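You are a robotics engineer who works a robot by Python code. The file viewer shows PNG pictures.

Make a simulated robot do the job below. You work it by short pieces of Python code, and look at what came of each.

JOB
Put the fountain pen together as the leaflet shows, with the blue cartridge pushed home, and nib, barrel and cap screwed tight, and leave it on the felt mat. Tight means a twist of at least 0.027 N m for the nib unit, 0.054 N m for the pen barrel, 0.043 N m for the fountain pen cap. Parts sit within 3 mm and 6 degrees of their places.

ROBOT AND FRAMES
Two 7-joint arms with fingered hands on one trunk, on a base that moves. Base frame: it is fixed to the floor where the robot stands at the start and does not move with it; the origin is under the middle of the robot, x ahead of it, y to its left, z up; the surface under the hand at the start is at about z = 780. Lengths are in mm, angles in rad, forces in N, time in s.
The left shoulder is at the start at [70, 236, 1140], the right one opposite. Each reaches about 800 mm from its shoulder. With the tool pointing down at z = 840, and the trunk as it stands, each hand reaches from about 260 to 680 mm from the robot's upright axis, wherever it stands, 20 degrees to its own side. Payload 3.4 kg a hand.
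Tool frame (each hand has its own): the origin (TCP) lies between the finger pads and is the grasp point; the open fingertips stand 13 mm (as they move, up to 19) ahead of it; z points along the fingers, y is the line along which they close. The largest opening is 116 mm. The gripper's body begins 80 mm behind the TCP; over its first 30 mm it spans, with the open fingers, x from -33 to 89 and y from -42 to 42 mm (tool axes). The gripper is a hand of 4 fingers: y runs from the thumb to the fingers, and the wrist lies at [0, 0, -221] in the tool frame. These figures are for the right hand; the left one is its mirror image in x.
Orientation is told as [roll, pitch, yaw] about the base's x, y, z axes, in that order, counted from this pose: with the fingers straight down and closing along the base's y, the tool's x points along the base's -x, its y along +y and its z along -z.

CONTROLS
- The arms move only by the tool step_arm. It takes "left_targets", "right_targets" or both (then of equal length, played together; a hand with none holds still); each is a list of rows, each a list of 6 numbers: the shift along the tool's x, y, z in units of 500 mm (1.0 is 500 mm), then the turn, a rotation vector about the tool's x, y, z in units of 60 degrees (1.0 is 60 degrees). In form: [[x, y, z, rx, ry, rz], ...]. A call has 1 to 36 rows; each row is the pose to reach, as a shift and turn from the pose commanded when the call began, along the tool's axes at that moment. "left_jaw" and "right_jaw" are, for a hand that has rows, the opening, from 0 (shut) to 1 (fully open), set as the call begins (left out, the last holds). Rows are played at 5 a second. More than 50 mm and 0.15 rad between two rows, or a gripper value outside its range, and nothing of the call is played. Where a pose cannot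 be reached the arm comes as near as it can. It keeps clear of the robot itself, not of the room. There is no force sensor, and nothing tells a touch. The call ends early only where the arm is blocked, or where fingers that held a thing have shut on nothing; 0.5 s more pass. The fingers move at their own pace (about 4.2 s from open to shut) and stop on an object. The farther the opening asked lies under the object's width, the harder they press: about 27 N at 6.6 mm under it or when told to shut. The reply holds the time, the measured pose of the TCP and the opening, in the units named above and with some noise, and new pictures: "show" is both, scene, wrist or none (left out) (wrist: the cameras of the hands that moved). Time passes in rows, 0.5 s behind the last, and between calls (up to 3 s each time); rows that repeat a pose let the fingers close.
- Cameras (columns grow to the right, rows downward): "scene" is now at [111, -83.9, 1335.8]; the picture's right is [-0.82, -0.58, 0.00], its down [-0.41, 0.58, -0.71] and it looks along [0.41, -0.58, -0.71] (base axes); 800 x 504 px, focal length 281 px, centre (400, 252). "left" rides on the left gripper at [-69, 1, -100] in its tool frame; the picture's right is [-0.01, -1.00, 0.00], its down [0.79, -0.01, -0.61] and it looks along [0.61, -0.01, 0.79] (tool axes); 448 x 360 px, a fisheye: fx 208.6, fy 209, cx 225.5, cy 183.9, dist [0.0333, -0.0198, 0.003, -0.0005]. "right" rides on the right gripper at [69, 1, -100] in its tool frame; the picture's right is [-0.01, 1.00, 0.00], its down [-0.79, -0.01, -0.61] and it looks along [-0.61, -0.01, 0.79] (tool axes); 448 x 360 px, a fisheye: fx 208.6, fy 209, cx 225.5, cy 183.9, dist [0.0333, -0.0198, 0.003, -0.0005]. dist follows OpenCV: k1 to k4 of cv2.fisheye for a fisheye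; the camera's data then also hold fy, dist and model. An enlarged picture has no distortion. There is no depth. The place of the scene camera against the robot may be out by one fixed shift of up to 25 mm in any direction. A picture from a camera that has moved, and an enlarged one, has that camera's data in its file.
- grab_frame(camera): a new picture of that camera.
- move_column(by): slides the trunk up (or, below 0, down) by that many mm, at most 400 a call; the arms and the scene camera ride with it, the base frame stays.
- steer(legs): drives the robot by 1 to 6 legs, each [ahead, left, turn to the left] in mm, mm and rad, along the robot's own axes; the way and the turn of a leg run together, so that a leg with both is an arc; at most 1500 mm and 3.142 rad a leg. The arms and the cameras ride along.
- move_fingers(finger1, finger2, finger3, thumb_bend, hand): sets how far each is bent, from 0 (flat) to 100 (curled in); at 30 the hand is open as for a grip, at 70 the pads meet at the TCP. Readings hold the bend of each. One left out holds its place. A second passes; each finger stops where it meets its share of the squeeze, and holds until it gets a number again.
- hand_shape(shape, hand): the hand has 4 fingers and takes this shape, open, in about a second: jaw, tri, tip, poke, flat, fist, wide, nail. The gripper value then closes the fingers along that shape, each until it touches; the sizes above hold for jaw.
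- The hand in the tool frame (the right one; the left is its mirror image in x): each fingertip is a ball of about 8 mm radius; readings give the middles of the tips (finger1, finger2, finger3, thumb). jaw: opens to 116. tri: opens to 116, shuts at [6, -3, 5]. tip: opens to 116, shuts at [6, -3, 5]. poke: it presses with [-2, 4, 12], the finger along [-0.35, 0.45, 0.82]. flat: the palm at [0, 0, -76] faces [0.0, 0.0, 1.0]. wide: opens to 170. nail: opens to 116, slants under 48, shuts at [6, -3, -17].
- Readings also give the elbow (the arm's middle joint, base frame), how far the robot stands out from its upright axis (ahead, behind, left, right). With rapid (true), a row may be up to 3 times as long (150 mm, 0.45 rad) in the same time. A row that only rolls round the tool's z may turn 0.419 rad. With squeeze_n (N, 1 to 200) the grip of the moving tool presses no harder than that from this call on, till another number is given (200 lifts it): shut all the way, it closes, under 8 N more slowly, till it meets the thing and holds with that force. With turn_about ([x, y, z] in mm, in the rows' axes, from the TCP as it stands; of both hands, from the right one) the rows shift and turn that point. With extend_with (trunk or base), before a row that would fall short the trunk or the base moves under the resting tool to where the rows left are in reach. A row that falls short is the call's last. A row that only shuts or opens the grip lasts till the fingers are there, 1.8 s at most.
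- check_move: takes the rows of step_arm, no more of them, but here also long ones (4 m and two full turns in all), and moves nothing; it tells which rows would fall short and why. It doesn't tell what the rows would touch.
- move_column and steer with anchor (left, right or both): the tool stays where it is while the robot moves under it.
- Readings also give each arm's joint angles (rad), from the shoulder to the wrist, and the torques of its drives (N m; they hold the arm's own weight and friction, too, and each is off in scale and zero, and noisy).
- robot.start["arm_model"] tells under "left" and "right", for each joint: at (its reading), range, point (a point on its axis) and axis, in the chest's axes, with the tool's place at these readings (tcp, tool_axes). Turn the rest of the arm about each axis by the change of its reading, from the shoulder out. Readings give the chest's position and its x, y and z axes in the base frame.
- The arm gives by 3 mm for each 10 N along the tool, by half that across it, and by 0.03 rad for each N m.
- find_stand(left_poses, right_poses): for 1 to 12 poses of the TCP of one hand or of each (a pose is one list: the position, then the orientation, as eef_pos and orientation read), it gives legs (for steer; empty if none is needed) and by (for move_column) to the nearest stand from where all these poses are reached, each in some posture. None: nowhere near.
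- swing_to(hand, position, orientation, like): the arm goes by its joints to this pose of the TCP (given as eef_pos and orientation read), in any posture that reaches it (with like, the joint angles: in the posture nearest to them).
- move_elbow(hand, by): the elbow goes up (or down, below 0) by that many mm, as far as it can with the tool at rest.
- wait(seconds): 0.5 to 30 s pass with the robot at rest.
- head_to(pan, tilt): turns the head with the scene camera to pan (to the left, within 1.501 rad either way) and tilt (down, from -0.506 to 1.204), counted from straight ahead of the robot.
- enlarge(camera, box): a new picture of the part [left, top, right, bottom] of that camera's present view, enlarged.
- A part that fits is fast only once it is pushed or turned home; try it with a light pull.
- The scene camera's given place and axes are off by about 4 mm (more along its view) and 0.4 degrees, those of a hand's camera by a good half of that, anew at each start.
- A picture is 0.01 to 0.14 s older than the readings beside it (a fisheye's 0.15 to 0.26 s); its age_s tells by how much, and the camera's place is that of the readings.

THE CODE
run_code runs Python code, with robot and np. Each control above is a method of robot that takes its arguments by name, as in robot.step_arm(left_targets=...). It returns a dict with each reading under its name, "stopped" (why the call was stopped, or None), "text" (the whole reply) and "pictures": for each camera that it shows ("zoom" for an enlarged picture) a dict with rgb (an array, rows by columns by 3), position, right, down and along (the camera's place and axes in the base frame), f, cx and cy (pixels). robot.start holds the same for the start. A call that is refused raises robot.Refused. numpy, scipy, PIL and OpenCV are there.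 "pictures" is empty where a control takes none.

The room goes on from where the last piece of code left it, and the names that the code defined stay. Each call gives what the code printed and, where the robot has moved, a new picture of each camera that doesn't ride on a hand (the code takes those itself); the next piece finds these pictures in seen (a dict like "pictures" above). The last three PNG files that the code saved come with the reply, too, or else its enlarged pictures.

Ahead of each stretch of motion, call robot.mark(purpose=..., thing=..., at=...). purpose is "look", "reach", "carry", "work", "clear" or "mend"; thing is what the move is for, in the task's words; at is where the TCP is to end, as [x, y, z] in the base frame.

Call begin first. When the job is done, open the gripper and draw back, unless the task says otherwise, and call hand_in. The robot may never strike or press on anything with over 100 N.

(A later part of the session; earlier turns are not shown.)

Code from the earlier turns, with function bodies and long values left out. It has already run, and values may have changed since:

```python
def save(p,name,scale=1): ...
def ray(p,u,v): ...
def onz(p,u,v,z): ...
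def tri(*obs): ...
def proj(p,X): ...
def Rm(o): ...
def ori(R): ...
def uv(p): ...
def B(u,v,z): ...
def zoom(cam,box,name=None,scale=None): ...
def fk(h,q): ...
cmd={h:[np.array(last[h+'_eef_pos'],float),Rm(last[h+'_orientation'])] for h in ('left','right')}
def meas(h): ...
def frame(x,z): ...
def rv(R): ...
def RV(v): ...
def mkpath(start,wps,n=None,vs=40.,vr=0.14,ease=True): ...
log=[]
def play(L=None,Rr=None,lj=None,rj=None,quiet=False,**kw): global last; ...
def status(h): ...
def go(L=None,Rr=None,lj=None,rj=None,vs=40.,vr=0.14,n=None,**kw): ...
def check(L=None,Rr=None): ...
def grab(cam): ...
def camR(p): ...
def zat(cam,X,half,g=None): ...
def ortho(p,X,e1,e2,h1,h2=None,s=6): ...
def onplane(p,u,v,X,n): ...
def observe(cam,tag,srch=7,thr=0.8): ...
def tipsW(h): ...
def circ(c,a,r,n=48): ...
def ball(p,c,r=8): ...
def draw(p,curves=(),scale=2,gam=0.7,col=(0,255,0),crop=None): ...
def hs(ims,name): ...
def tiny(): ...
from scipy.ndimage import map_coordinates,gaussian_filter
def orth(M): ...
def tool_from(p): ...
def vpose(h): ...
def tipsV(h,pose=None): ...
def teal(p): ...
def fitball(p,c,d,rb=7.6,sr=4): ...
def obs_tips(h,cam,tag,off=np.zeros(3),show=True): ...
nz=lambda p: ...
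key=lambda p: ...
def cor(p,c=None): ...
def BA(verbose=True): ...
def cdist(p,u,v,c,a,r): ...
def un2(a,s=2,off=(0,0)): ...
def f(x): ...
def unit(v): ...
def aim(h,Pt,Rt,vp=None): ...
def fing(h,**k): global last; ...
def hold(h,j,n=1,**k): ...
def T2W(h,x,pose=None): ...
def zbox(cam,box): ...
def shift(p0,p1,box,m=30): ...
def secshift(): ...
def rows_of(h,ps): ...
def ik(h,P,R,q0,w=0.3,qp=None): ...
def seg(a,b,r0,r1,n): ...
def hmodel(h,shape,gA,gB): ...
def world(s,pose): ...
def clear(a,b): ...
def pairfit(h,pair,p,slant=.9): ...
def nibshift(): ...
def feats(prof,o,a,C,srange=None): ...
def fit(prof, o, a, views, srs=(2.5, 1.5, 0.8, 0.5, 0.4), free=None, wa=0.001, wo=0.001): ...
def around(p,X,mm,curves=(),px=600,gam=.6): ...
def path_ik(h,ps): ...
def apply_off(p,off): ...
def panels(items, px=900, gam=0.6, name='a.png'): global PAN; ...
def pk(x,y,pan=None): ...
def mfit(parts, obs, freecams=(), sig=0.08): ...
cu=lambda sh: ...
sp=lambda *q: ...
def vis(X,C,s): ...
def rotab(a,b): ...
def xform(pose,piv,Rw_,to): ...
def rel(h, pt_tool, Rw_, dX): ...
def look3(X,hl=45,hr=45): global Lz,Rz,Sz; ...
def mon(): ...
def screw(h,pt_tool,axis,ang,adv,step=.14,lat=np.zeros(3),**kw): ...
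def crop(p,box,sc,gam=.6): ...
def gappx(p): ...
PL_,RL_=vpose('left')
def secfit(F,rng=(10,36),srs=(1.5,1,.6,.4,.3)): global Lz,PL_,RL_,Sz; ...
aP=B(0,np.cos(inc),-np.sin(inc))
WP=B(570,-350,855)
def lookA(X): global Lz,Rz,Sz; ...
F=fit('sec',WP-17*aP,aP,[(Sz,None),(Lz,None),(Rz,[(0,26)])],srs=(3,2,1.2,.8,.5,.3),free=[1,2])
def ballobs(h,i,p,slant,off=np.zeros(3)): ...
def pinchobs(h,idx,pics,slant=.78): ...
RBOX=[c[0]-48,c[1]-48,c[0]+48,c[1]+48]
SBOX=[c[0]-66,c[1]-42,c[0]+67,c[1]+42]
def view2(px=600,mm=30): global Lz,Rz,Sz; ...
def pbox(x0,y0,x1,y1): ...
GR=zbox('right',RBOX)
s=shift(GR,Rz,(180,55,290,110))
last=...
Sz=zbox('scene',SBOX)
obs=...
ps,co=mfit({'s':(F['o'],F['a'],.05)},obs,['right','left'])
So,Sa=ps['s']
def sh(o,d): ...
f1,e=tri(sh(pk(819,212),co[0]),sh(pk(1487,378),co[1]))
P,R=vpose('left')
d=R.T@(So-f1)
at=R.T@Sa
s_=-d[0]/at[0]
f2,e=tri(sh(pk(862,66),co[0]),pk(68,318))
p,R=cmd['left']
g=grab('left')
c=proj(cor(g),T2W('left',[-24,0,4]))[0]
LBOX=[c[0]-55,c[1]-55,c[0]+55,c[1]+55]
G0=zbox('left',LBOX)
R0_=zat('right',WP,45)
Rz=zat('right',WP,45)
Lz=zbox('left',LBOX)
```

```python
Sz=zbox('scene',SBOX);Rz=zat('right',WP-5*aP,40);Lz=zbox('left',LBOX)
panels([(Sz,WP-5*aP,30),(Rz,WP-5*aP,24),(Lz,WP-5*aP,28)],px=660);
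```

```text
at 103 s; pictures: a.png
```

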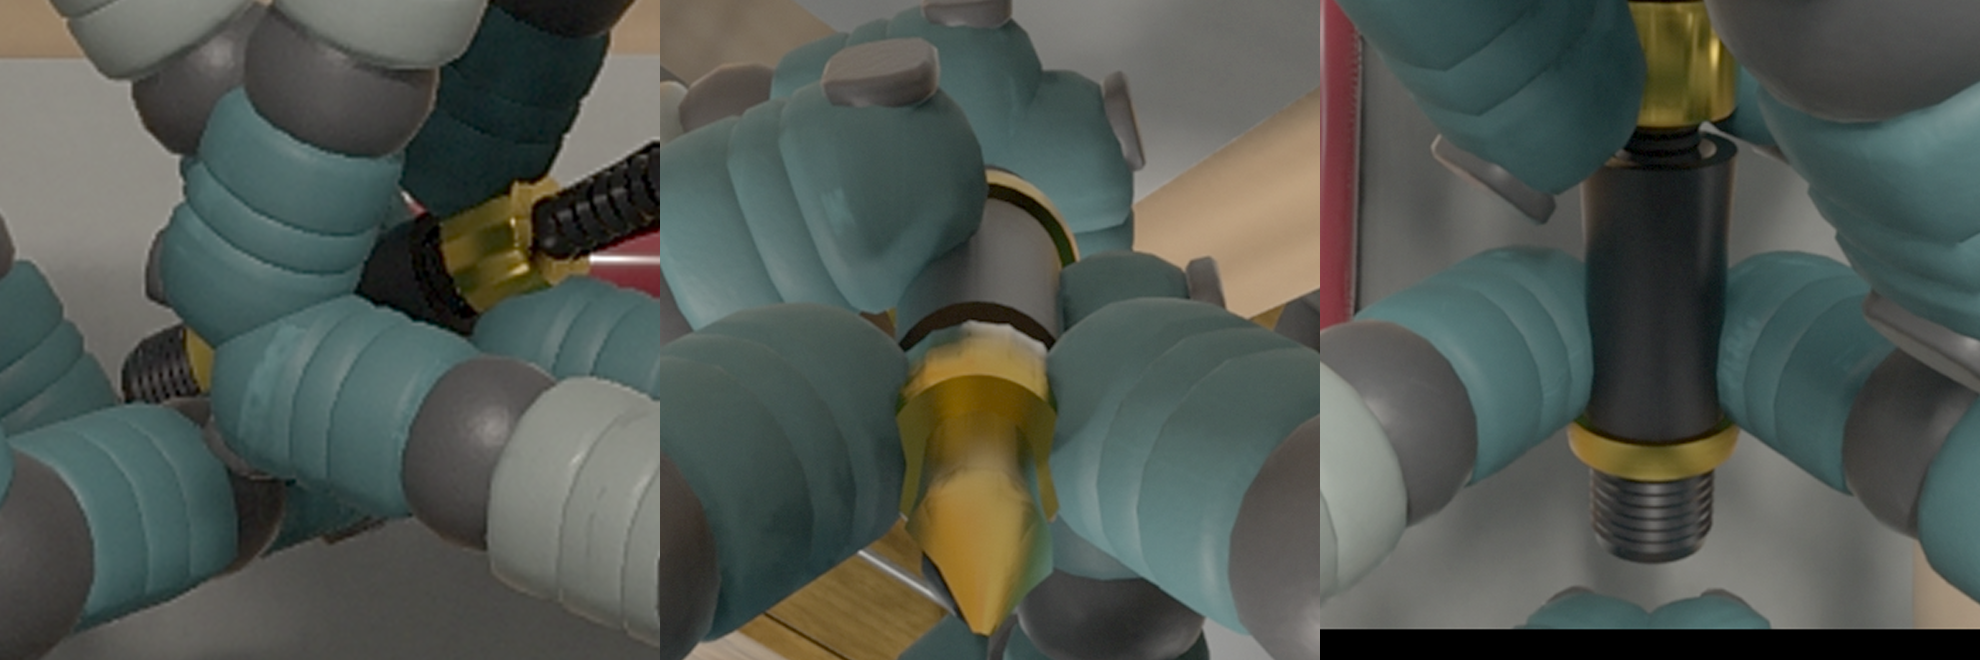

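```python
hold('left',16,quiet=True)
p,R=cmd['left']
play([(p+R@[0,0,-1.4],R),(p+R@[0,0,-2.4],R),(p+R@[0,0,-2.4],R)],quiet=True)
R0_=zat('right',WP-5*aP,40)
hold('left',0,5,squeeze_n=200)
Rz=zat('right',WP-5*aP,40);Lz=zbox('left',LBOX)
panels([(R0_,WP-5*aP,24),(Rz,WP-5*aP,24),(Lz,WP-5*aP,28)],px=660);
```

```text
left t 107.0 pos [ 571.259 -334.767  847.3  ] err [-0.641 -0.287 -0.682] [-0.006  0.004 -0.003] gap 8.1 bend [69.0, 72.0, 72.0, 66.0] 
  tips [[-18.5, 11.0, 4.3], [19.4, 4.7, 3.6], [18.3, -5.5, 2.5], [-19.3, -10.8, 2.5]] 
  q [1.292, 0.941, -1.635, 1.965, -1.393, 0.791, -2.302] tau [11.18, 1.29, 6.45, 0.22, 0.6, -0.37, 0.08]
at 107 s; pictures: scene, a.png
```

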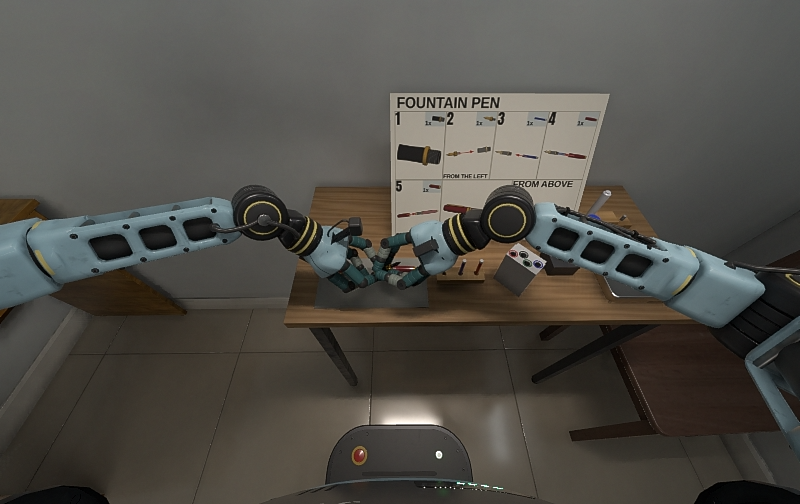

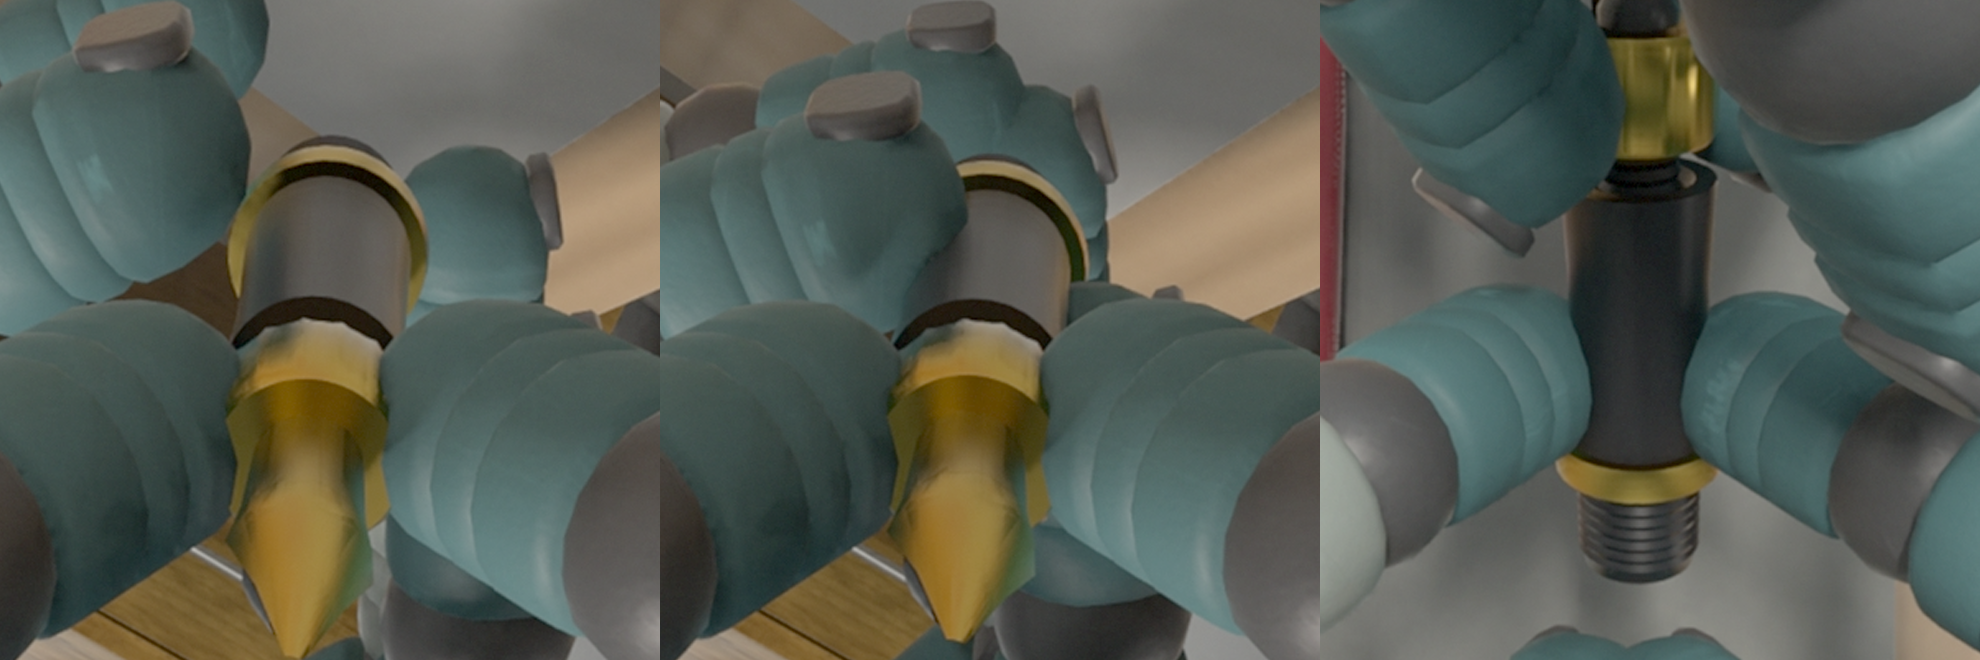

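```python
obs=[('s',0,.01,6.05,.05,[(1564,184),(1716,184),(1640,205),(972,298),(897,338),(1050,345)]),
('s',22.35,.1,7.7,.05,[(1637,478),(1570,462),(1705,462),(990,173),(1089,262)]),('s',25.5,.1,7.7,.05,[(1637,505),(990,161)]),('s',22.3,.1,6.25,.05,[(988,192)]),('s',34.8,.3,5.4,.15,[(1637,584)])]
ps,co=mfit({'s':(So,Sa,.05)},obs,['right','left']);So,Sa=ps['s']
P,R=vpose('right');print('axis in R',R.T@Sa,'collar in R',R.T@(So-6.6*Sa+co[0]-P))
NT=np.array([19.0,-1.3,4.0]);tot=0
robot.mark(purpose='work',thing='nib unit',at=(So-6*Sa).tolist())
GL=Lz;GR=zbox('right',RBOX);BXr=pbox(1565,455,1712,590);BXs=pbox(1585,185,1700,225);BXf1=pbox(1450,280,1560,480);BXth=pbox(1720,290,1830,500)
def mon():
    global Lz,Rz
    Lz=zbox('left',LBOX);Rz=zbox('right',RBOX);s=shift(GL,Lz,BXr)
    print(round(tot,2),'ring',s,'f1',shift(GL,Lz,BXf1)[:2],'th',shift(GL,Lz,BXth)[:2],'Ltips',[last['left_fingertips'][i][1:] for i in (0,3)],'Rtips',[last['right_fingertips'][i] for i in (0,3)],'\n   tauR',last['right_joint torques'][3:],'tauL',last['left_joint torques'],'q7',last['right_joint angles'][6]);return s
screw('right',NT,Sa,1.4,0.3);tot+=1.4;mon();view2(600)
```

```text
rms 0.08 geom [(0.0, 6.04), (22.44, 7.72), (25.35, 7.68), (22.31, 6.26), (35.04, 5.44)] cam [array([ 0. ,  0. , -0.3]), array([-0. ,  0.1,  0.3])]
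s [ 571.273 -363.583  866.195] [-0.037  0.773 -0.633]
axis in R [-0.026  0.027  0.999] collar in R [18.378 -1.635  4.329]
1.4 ring [ 2.81 -3.48  0.98] f1 [0.03 1.81] th [ 2.35 -3.86] Ltips [[11.0, 4.3], [-10.8, 2.5]] Rtips [[18.6, 8.6, 3.9], [18.3, -11.3, 4.0]] 
   tauR [1.17, -0.04, 0.53, 0.03] tauL [11.27, 1.07, 6.19, 0.87, 0.83, -0.36, 0.08] q7 -1.494
at 110 s; pictures: scene, a.png
```

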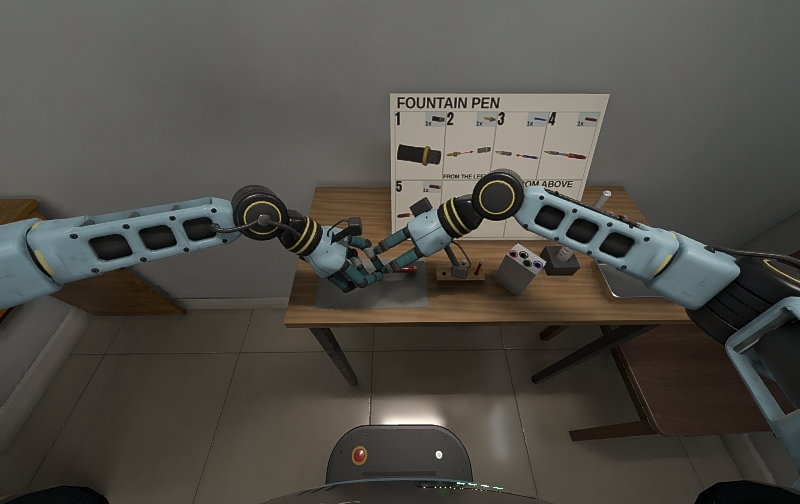

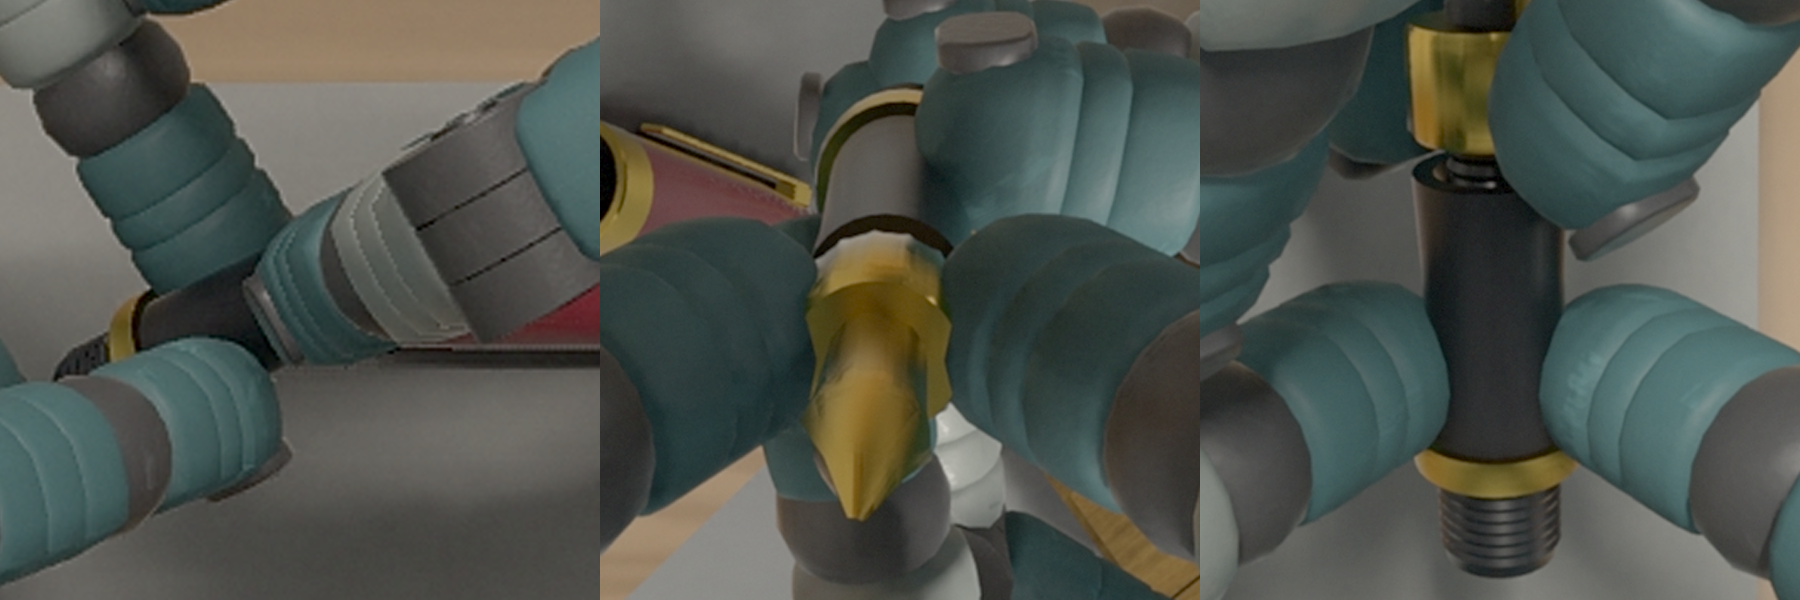

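```python
def secfit(F,rng=(8,36),srs=(1.5,1,.6,.4,.3),px=-19):
    global Sz,Lz,PL_,RL_
    Sz=zbox('scene',SBOX);Lz=zbox('left',LBOX);PL_,RL_=vpose('left')
    F=fit('sec',F['o'],F['a'],[(Sz,[rng]),(Lz,None)],srs=srs,free=[1],wa=20)
    o=RL_.T@(F['o']+F['off'][1]-PL_);a=RL_.T@F['a'];F['pin']=o+a*(px-o[0])/a[0];F['ot']=o;F['at']=a
    print('   sec in tool',o,a,'pinch',F['pin'],[len(p) for p in F['pts']]);return F
def gapmm(F,p):
    q=cor(p);o=F['o']+F['off'][1];a=F['a'];w=q['position']-o;n=unit(w-a*(w@a));e=np.cross(a,n);ss=np.arange(-6,2,.05);out=[]
    I=np.asarray(p['rgb'],float);y=(I[...,0]+I[...,1])/2-I[...,2]
    for t in (-.6,-.3,0,.3,.6):
        m=proj(q,o+ss[:,None]*a+6.0*(np.cos(t)*n+np.sin(t)*e));v=map_coordinates(y,m[:,::-1].T,order=1);r=map_coordinates(I[...,0]-I[...,2],m[:,::-1].T,order=1)
        if r[:20].mean()>8: i=np.argmax(v<.4*np.median(v[:50]));out.append(round(float(-ss[i]),2))
    return out
F=secfit(dict(o=So,a=Sa));print(gapmm(F,Lz));Sa0=Sa
NT=np.array([19.5,-1.3,4.0])
for ang in (1.4,1.4):
    lat=24*(F['a']-Sa0)*.8;lat-=Sa0*(lat@Sa0);lat*=min(1,1.0/np.linalg.norm(lat));print('lat',RL_.T@lat)
    screw('right',NT,Sa0,ang,ang*.36,lat=lat);tot+=ang;s=mon();F=secfit(F);print('   gap',gapmm(F,Lz))
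    if abs(s[1])>8 or last['stopped']: break
view2(600)
```

```text
sec in tool [-35.975   0.066   5.697] [ 0.998 -0.054 -0.041] pinch [-19.     -0.853   5.008] [111, 212]
[2.5, 2.65, 3.0]
lat [-0.018 -0.533 -0.658]
2.8 ring [ 0.09 -4.59  0.97] f1 [1.74 1.52] th [-2.45 -2.6 ] Ltips [[11.0, 4.3], [-10.8, 2.5]] Rtips [[19.0, 10.2, 4.0], [18.3, -11.3, 4.0]] 
   tauR [1.41, 0.5, 0.08, 0.01] tauL [11.37, 1.51, 6.26, -0.37, 0.38, -0.36, 0.12] q7 -0.274
   sec in tool [-36.064  -0.492   5.472] [ 1.    -0.019 -0.008] pinch [-19.     -0.816   5.342] [105, 181]
   gap [2.8]
lat [ 0.005  0.173 -0.011]
4.2 ring [ 5.39 -5.53  0.97] f1 [ 1.45 -1.12] th [ 8.02 -5.16] Ltips [[11.0, 4.3], [-12.0, 4.1]] Rtips [[19.0, 10.2, 4.0], [18.3, -11.3, 4.0]] 
   tauR [1.94, 0.53, 0.2, 0.1] tauL [11.58, 2.11, 6.6, -0.39, 0.45, -0.61, 0.1] q7 1.108
   sec in tool [-35.59   -1.346   6.952] [ 0.999 -0.016 -0.042] pinch [-19.     -1.614   6.262] [120, 246]
   gap [2.35, 2.35, 2.45, 2.55]
at 115 s; pictures: scene, a.png
```

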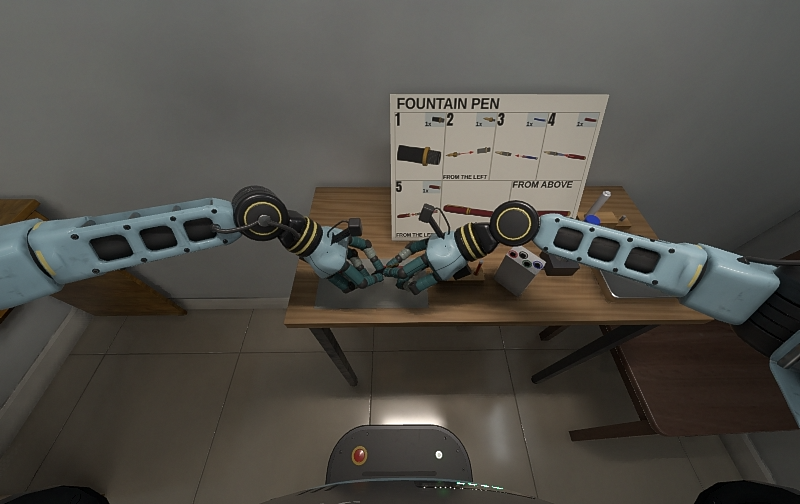

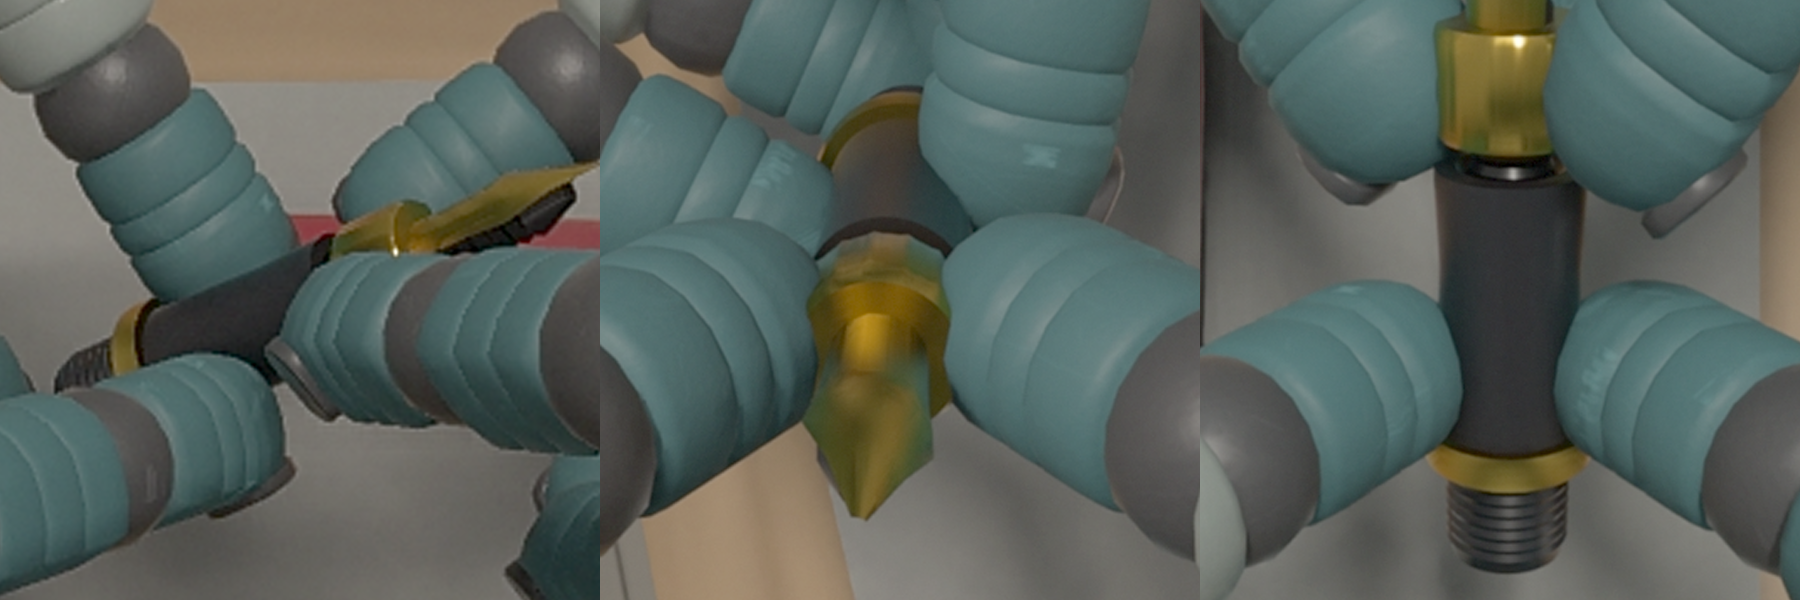

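```python
screw('right',NT,Sa0,1.55,0.5,lat=RL_@[0,.5,-.7]);tot+=1.55;s=mon();F=secfit(F)
view2(600)
```

```text
5.75 ring [ 1.2  -2.87  0.92] f1 [3.88 0.88] th [ 17.58 -29.5 ] Ltips [[11.0, 4.3], [-12.0, 4.1]] Rtips [[19.0, 10.2, 4.0], [18.3, -11.3, 4.0]] 
   tauR [1.54, 0.37, 0.6, 0.04] tauL [10.58, 1.77, 6.0, 0.15, 0.55, -0.47, 0.07] q7 2.873
   sec in tool [-35.38   -2.17    5.819] [ 0.999  0.032 -0.005] pinch [-19.     -1.642   5.741] [118, 171]
at 118 s; pictures: scene, a.png
```

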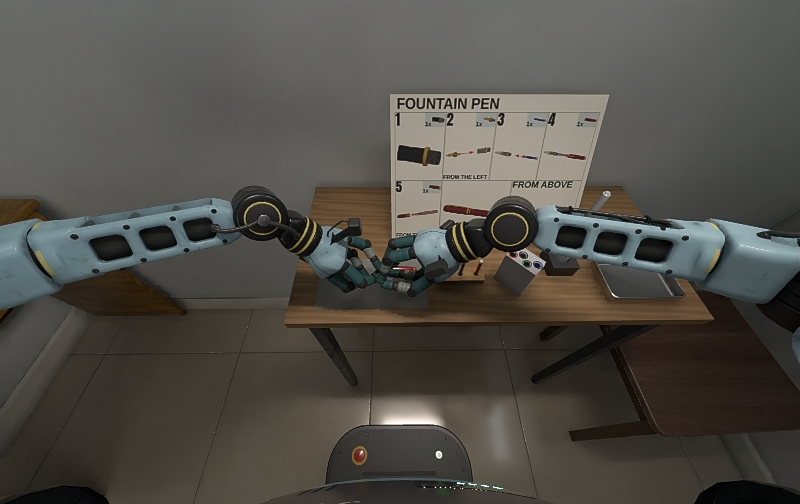

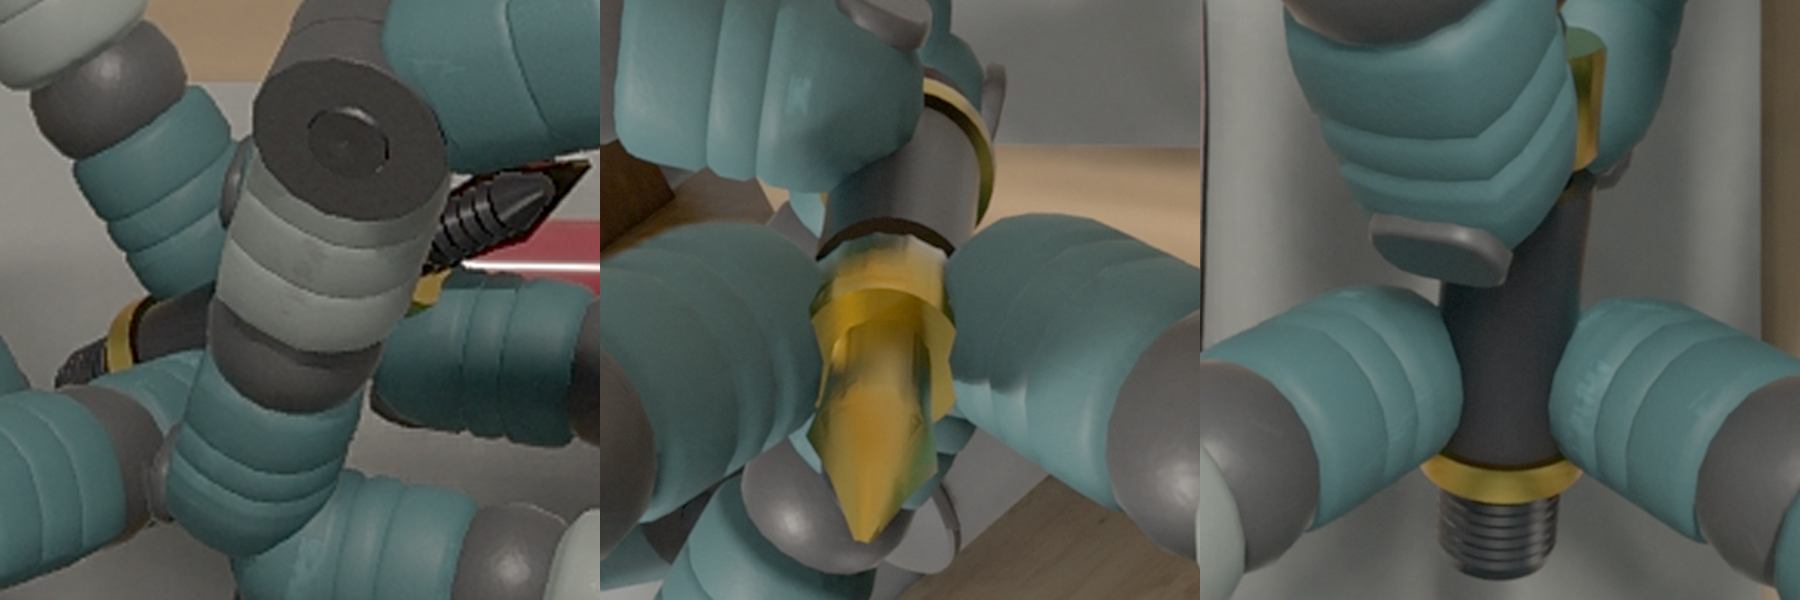

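```python
def play_about(h,ps,pt,jaw=None,**kw):
    global last
    p0,Rc=cmd[h];rows=rows_of(h,ps)
    for r_,(p,R) in zip(rows,ps): r_[:3]=(Rc.T@(p+R@pt-p0-Rc@pt)/500).tolist()
    a={h+'_targets':rows}
    if jaw is not None: a[h+'_jaw']=jaw/116.
    last=robot.step_arm(turn_about=list(map(float,pt)),**a,**kw);log.append(last);cmd[h]=list(ps[-1])
    first=last['text'].split('clock')[0].strip()
    if last['stopped'] or first: print('!!',last['stopped'],first)
def rollrows(h,pt,ang,step=.36,start=None):
    p,R=start or cmd[h];n=int(np.ceil(abs(ang)/step))+1;w=np.ones(n);w[0]=w[-1]=.5;ts=np.cumsum(w)/w.sum()*ang
    return [(p+R@pt-R@RV([0,0,t])@pt,R@RV([0,0,t])) for t in ts]
GRc=Rz
hold('right',22,quiet=True)
F=secfit(F)
ps=rollrows('right',NT,-4.75);p,R=ps[-1];piv=p+R@NT
ps.append(xform((p,R),piv,rotab(R[:,2],F['a']),piv))
play_about('right',ps,NT);status('right')
F=secfit(F);view2(660)
```

```text
sec in tool [-35.833  -1.291   6.04 ] [ 1.    -0.015 -0.019] pinch [-19.     -1.547   5.723] [40, 189]
Traceback (most recent call last):
  File "code80", line 19, in <module>
    play_about('right',ps,NT);status('right')
    ~~~~~~~~~~^^^^^^^^^^^^^^^
  File "code80", line 8, in play_about
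    last=robot.step_arm(turn_about=list(map(float,pt)),**a,**kw);log.append(last);cmd[h]=list(ps[-1])
Refused: row 1 steps farther than a row can; nothing moved
at 119 s; pictures: scene, 608_zoom.png, 609_zoom.png
```

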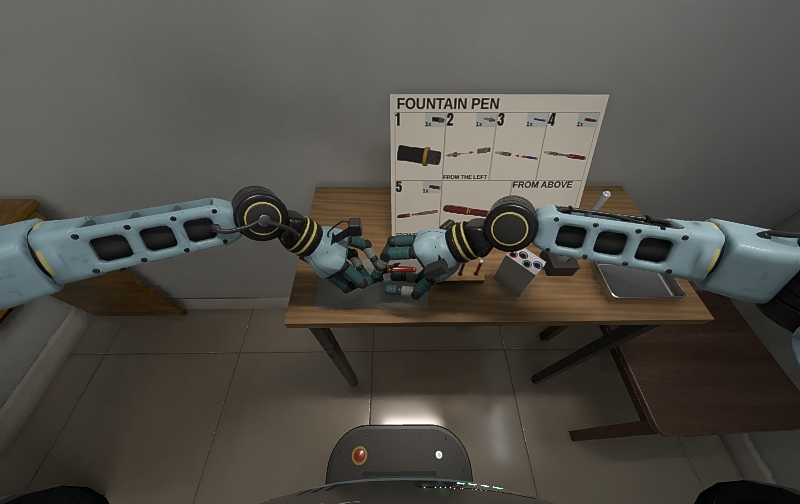

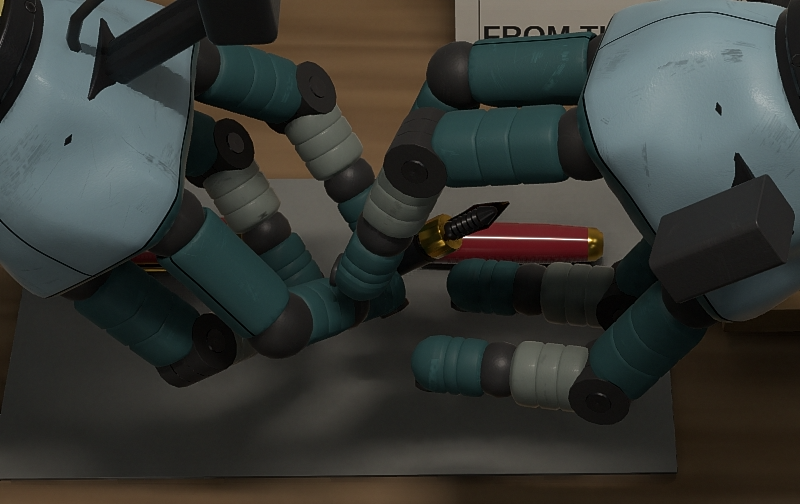

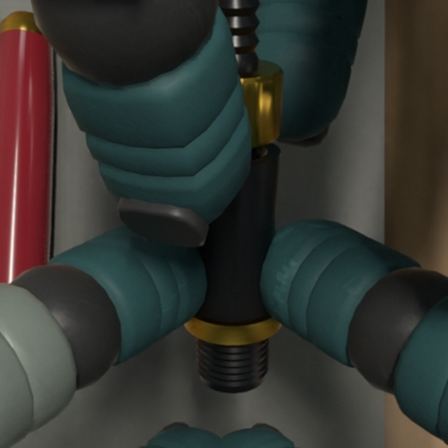

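```python
screw('right',NT,F['a'],-4.75,0,step=.147,lat=RL_@[0,.9,0]);status('right')
F=secfit(F);view2(660)
```

```text
right t 126.5 pos [ 578.501 -357.545  888.   ] err [0.544 3.243 1.947] [-0.003 -0.001  0.003] gap 23.4 bend [62.0, 63.0, 63.0, 62.0] 
  tips [[18.7, 17.8, 5.5], [-18.3, 19.2, 5.1], [-18.7, -19.6, 5.0], [17.4, -18.6, 4.3]] 
  q [0.991, 0.709, -1.239, 1.866, 1.665, -0.904, -1.878] tau [15.84, -0.35, 8.73, 1.72, 0.34, 0.35, 0.0]
   sec in tool [-35.697  -0.931   6.599] [ 0.999 -0.03  -0.031] pinch [-19.     -1.424   6.08 ] [103, 148]
at 127 s; pictures: scene, a.png
```

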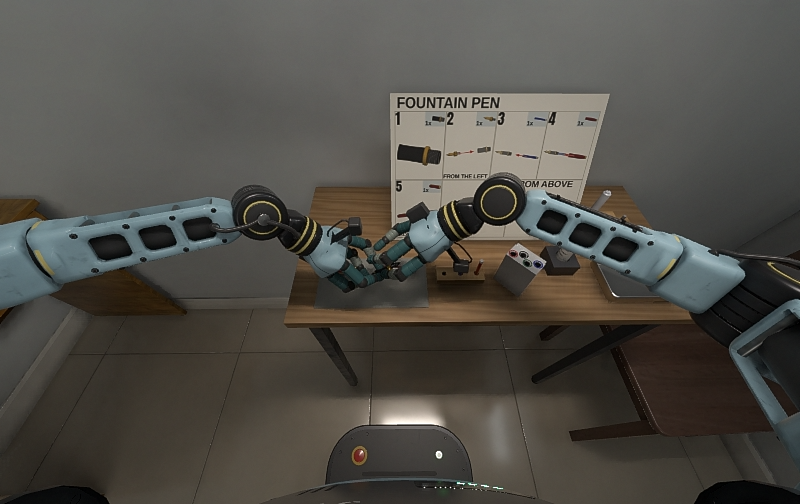

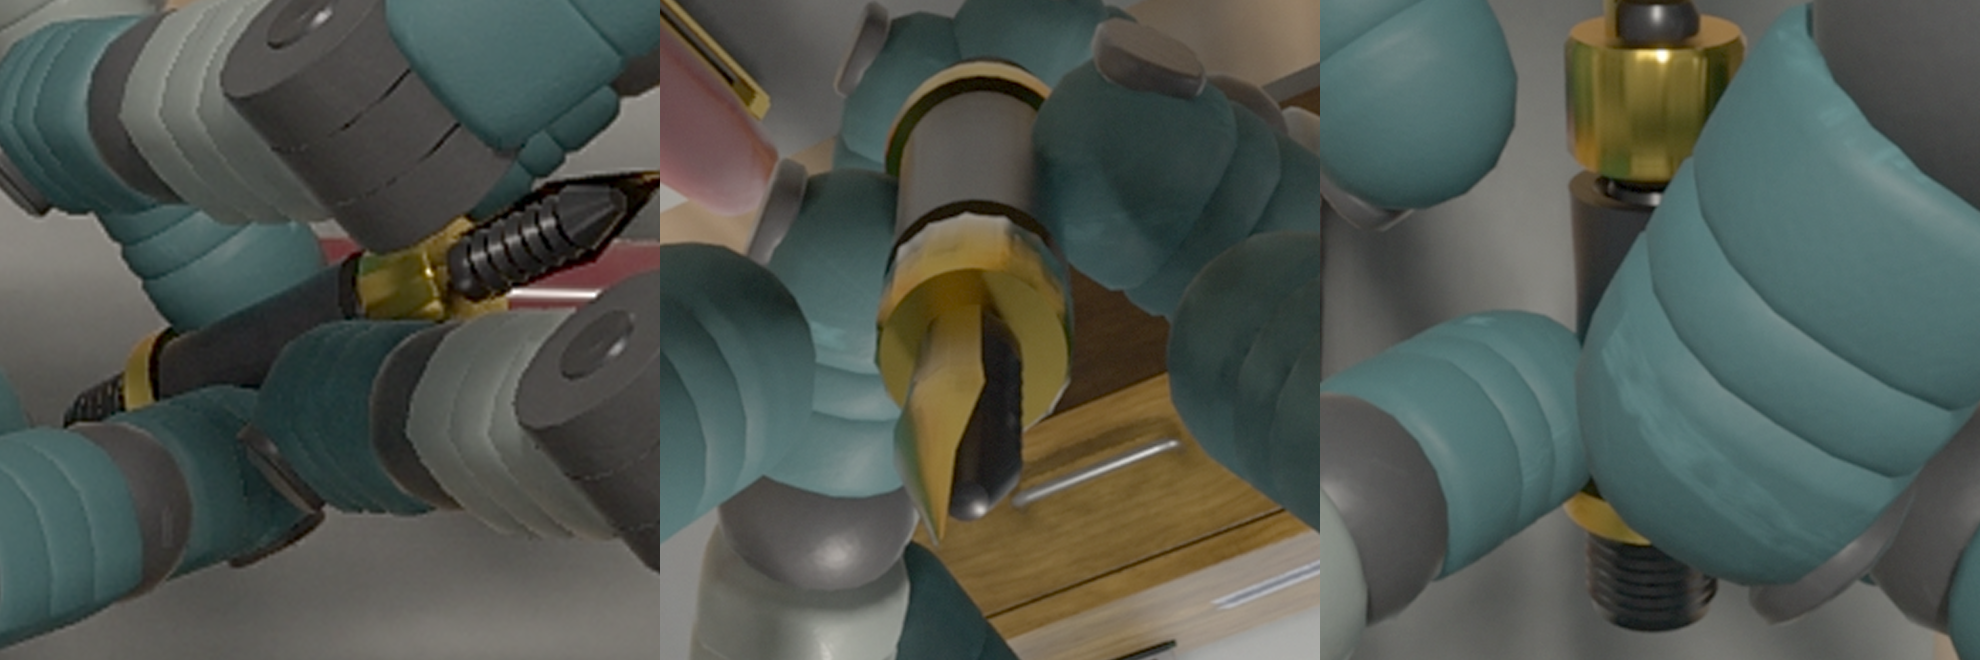

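```python
BXn=pbox(890,215,1065,420);R1=Rz;Rz=zbox('right',RBOX);s=shift(R1,Rz,BXn);print(s)
k=Rz['f']/116.
P,R=vpose('right')
go(None,[(cmd['right'][0]+R@[2.8-s[1]/k,-0.6+s[0]/k,-0.8],cmd['right'][1])],rj=16,vs=1.6,quiet=True);status('right')
view2(660)
```

```text
[-0.    0.03  1.  ]
right t 127.6 pos [ 578.415 -361.707  884.6  ] err [0.923 1.511 0.19 ] [-0.004 -0.002  0.003] gap 14.9 bend [69.0, 71.0, 71.0, 65.0] 
  tips [[19.6, 11.0, 3.0], [-19.1, 7.0, 1.1], [-19.3, -6.6, 0.9], [18.2, -13.1, 3.2]] 
  q [0.986, 0.717, -1.239, 1.869, 1.669, -0.901, -1.883] tau [15.15, 0.47, 8.68, 1.73, 0.1, 0.33, 0.03]
at 128 s; pictures: scene, a.png
```

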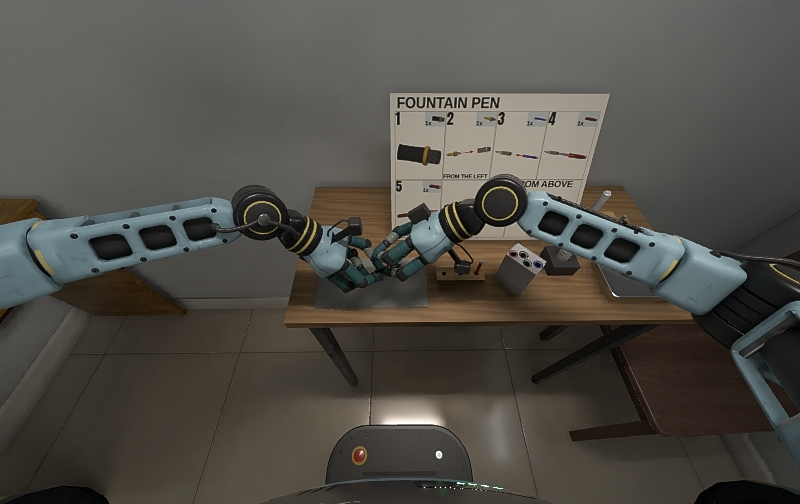

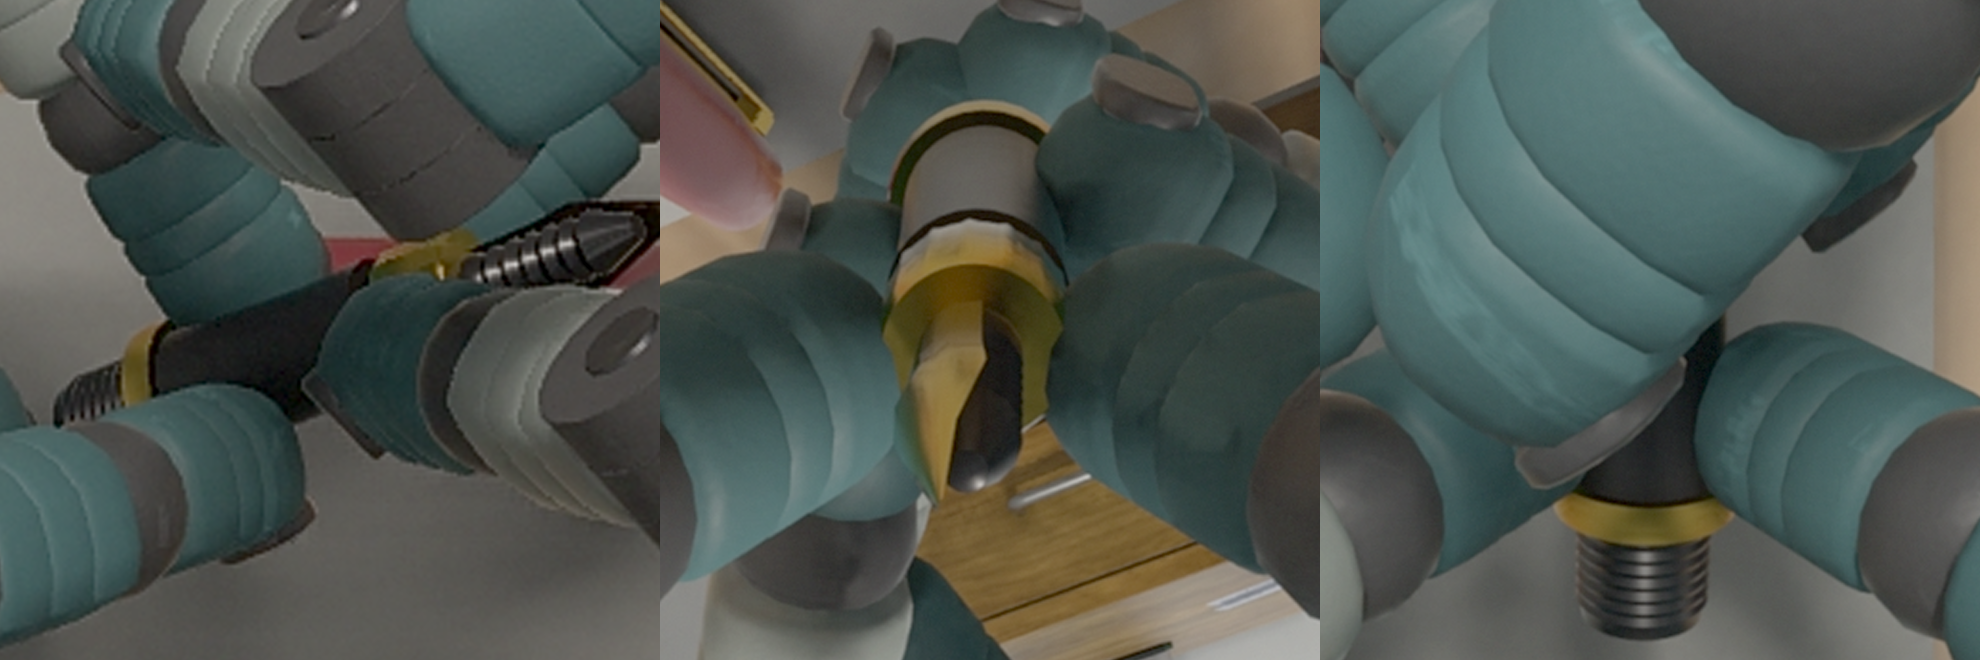

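```python
robot.mark(purpose='mend',thing='nib unit',at=cmd['right'][0].tolist())
hold('right',32,2)
F=secfit(F,srs=(3,2,1.5,1,.6,.4,.3));view2(660)
```

```text
right t 128.9 pos [ 579.439 -361.817  885.1  ] err [1.947 1.4   0.69 ] [-0.004 -0.002  0.003] gap 32.5 bend [59.0, 59.0, 59.0, 59.0] 
  tips [[18.9, 24.3, 4.6], [-19.1, 23.9, 4.1], [-18.4, -22.9, 4.9], [18.6, -24.1, 4.1]] 
  q [0.986, 0.719, -1.237, 1.871, 1.669, -0.902, -1.885] tau [15.11, 0.09, 8.54, 1.86, 0.25, 0.42, 0.07]
   sec in tool [-34.614  -1.481   7.955] [ 0.998  0.024 -0.063] pinch [-19.     -1.098   6.977] [114, 226]
at 129 s; pictures: scene, a.png
```

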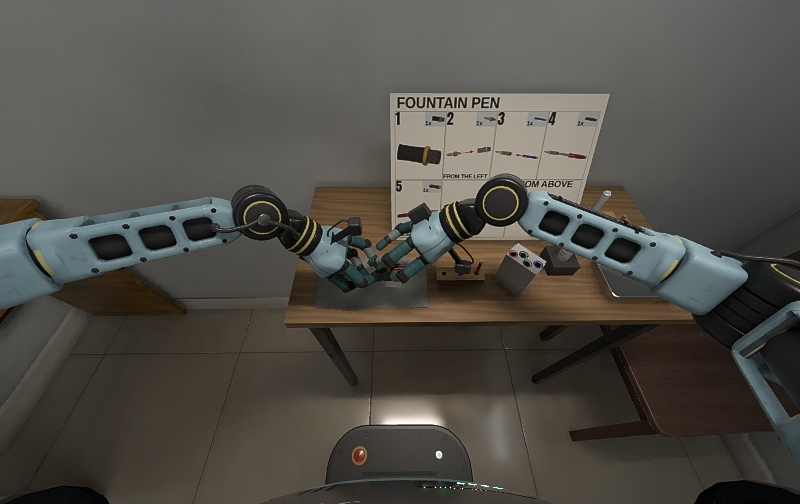

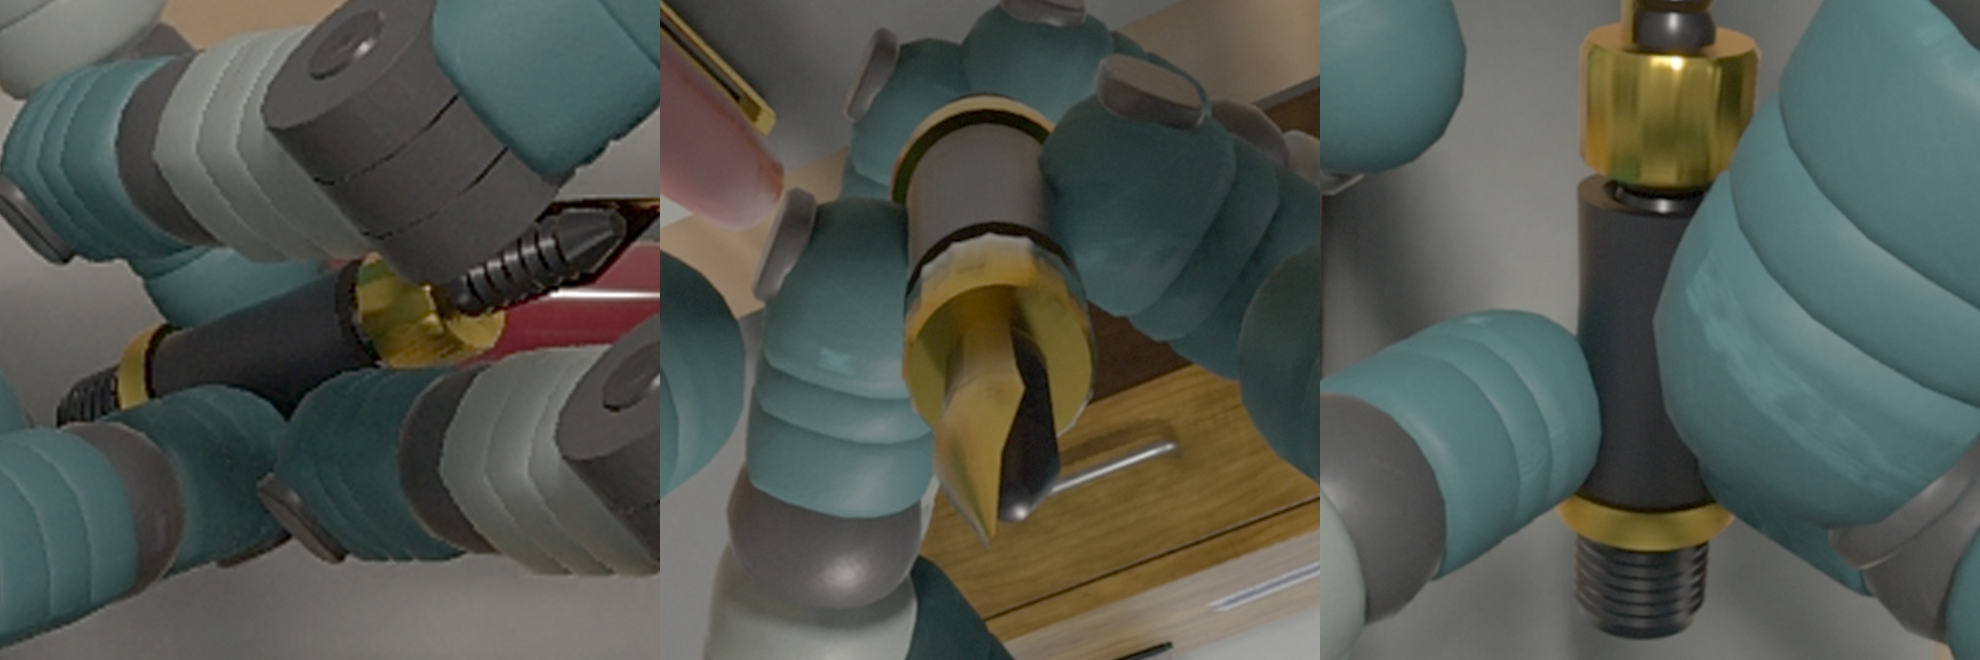

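```python
BXn=pbox(912,235,1085,430);R1=Rz;P,R=vpose('right')
go(None,[(cmd['right'][0]+R@[1.45,1.1,1.0],cmd['right'][1])],n=2,quiet=True)
Rz=zbox('right',RBOX);s=shift(R1,Rz,BXn);print(s,s[:2]/k)
if np.hypot(s[0]/k+1.1,s[1]/k-1.75)<.7:
    hold('right',0,5,squeeze_n=16)
F=secfit(F);view2(600)
```

```text
[-6.45 11.11  0.99] [-0.838  1.443]
right t 132.7 pos [ 577.211 -360.914  881.8  ] err [ 1.313  2.17  -1.287] [-0.004 -0.002  0.003] gap 7.5 bend [69.0, 72.0, 72.0, 66.0] 
  tips [[19.4, 10.1, 4.0], [-19.7, 3.8, 3.1], [-18.4, -5.6, 3.5], [18.4, -11.7, 3.9]] 
  q [0.981, 0.719, -1.241, 1.874, 1.663, -0.899, -1.883] tau [15.1, -0.01, 8.08, 1.67, 0.27, 0.37, 0.01]
   sec in tool [-35.905  -0.985   6.46 ] [ 0.999 -0.002 -0.044] pinch [-19.     -1.027   5.711] [113, 159]
at 133 s; pictures: scene, a.png
```

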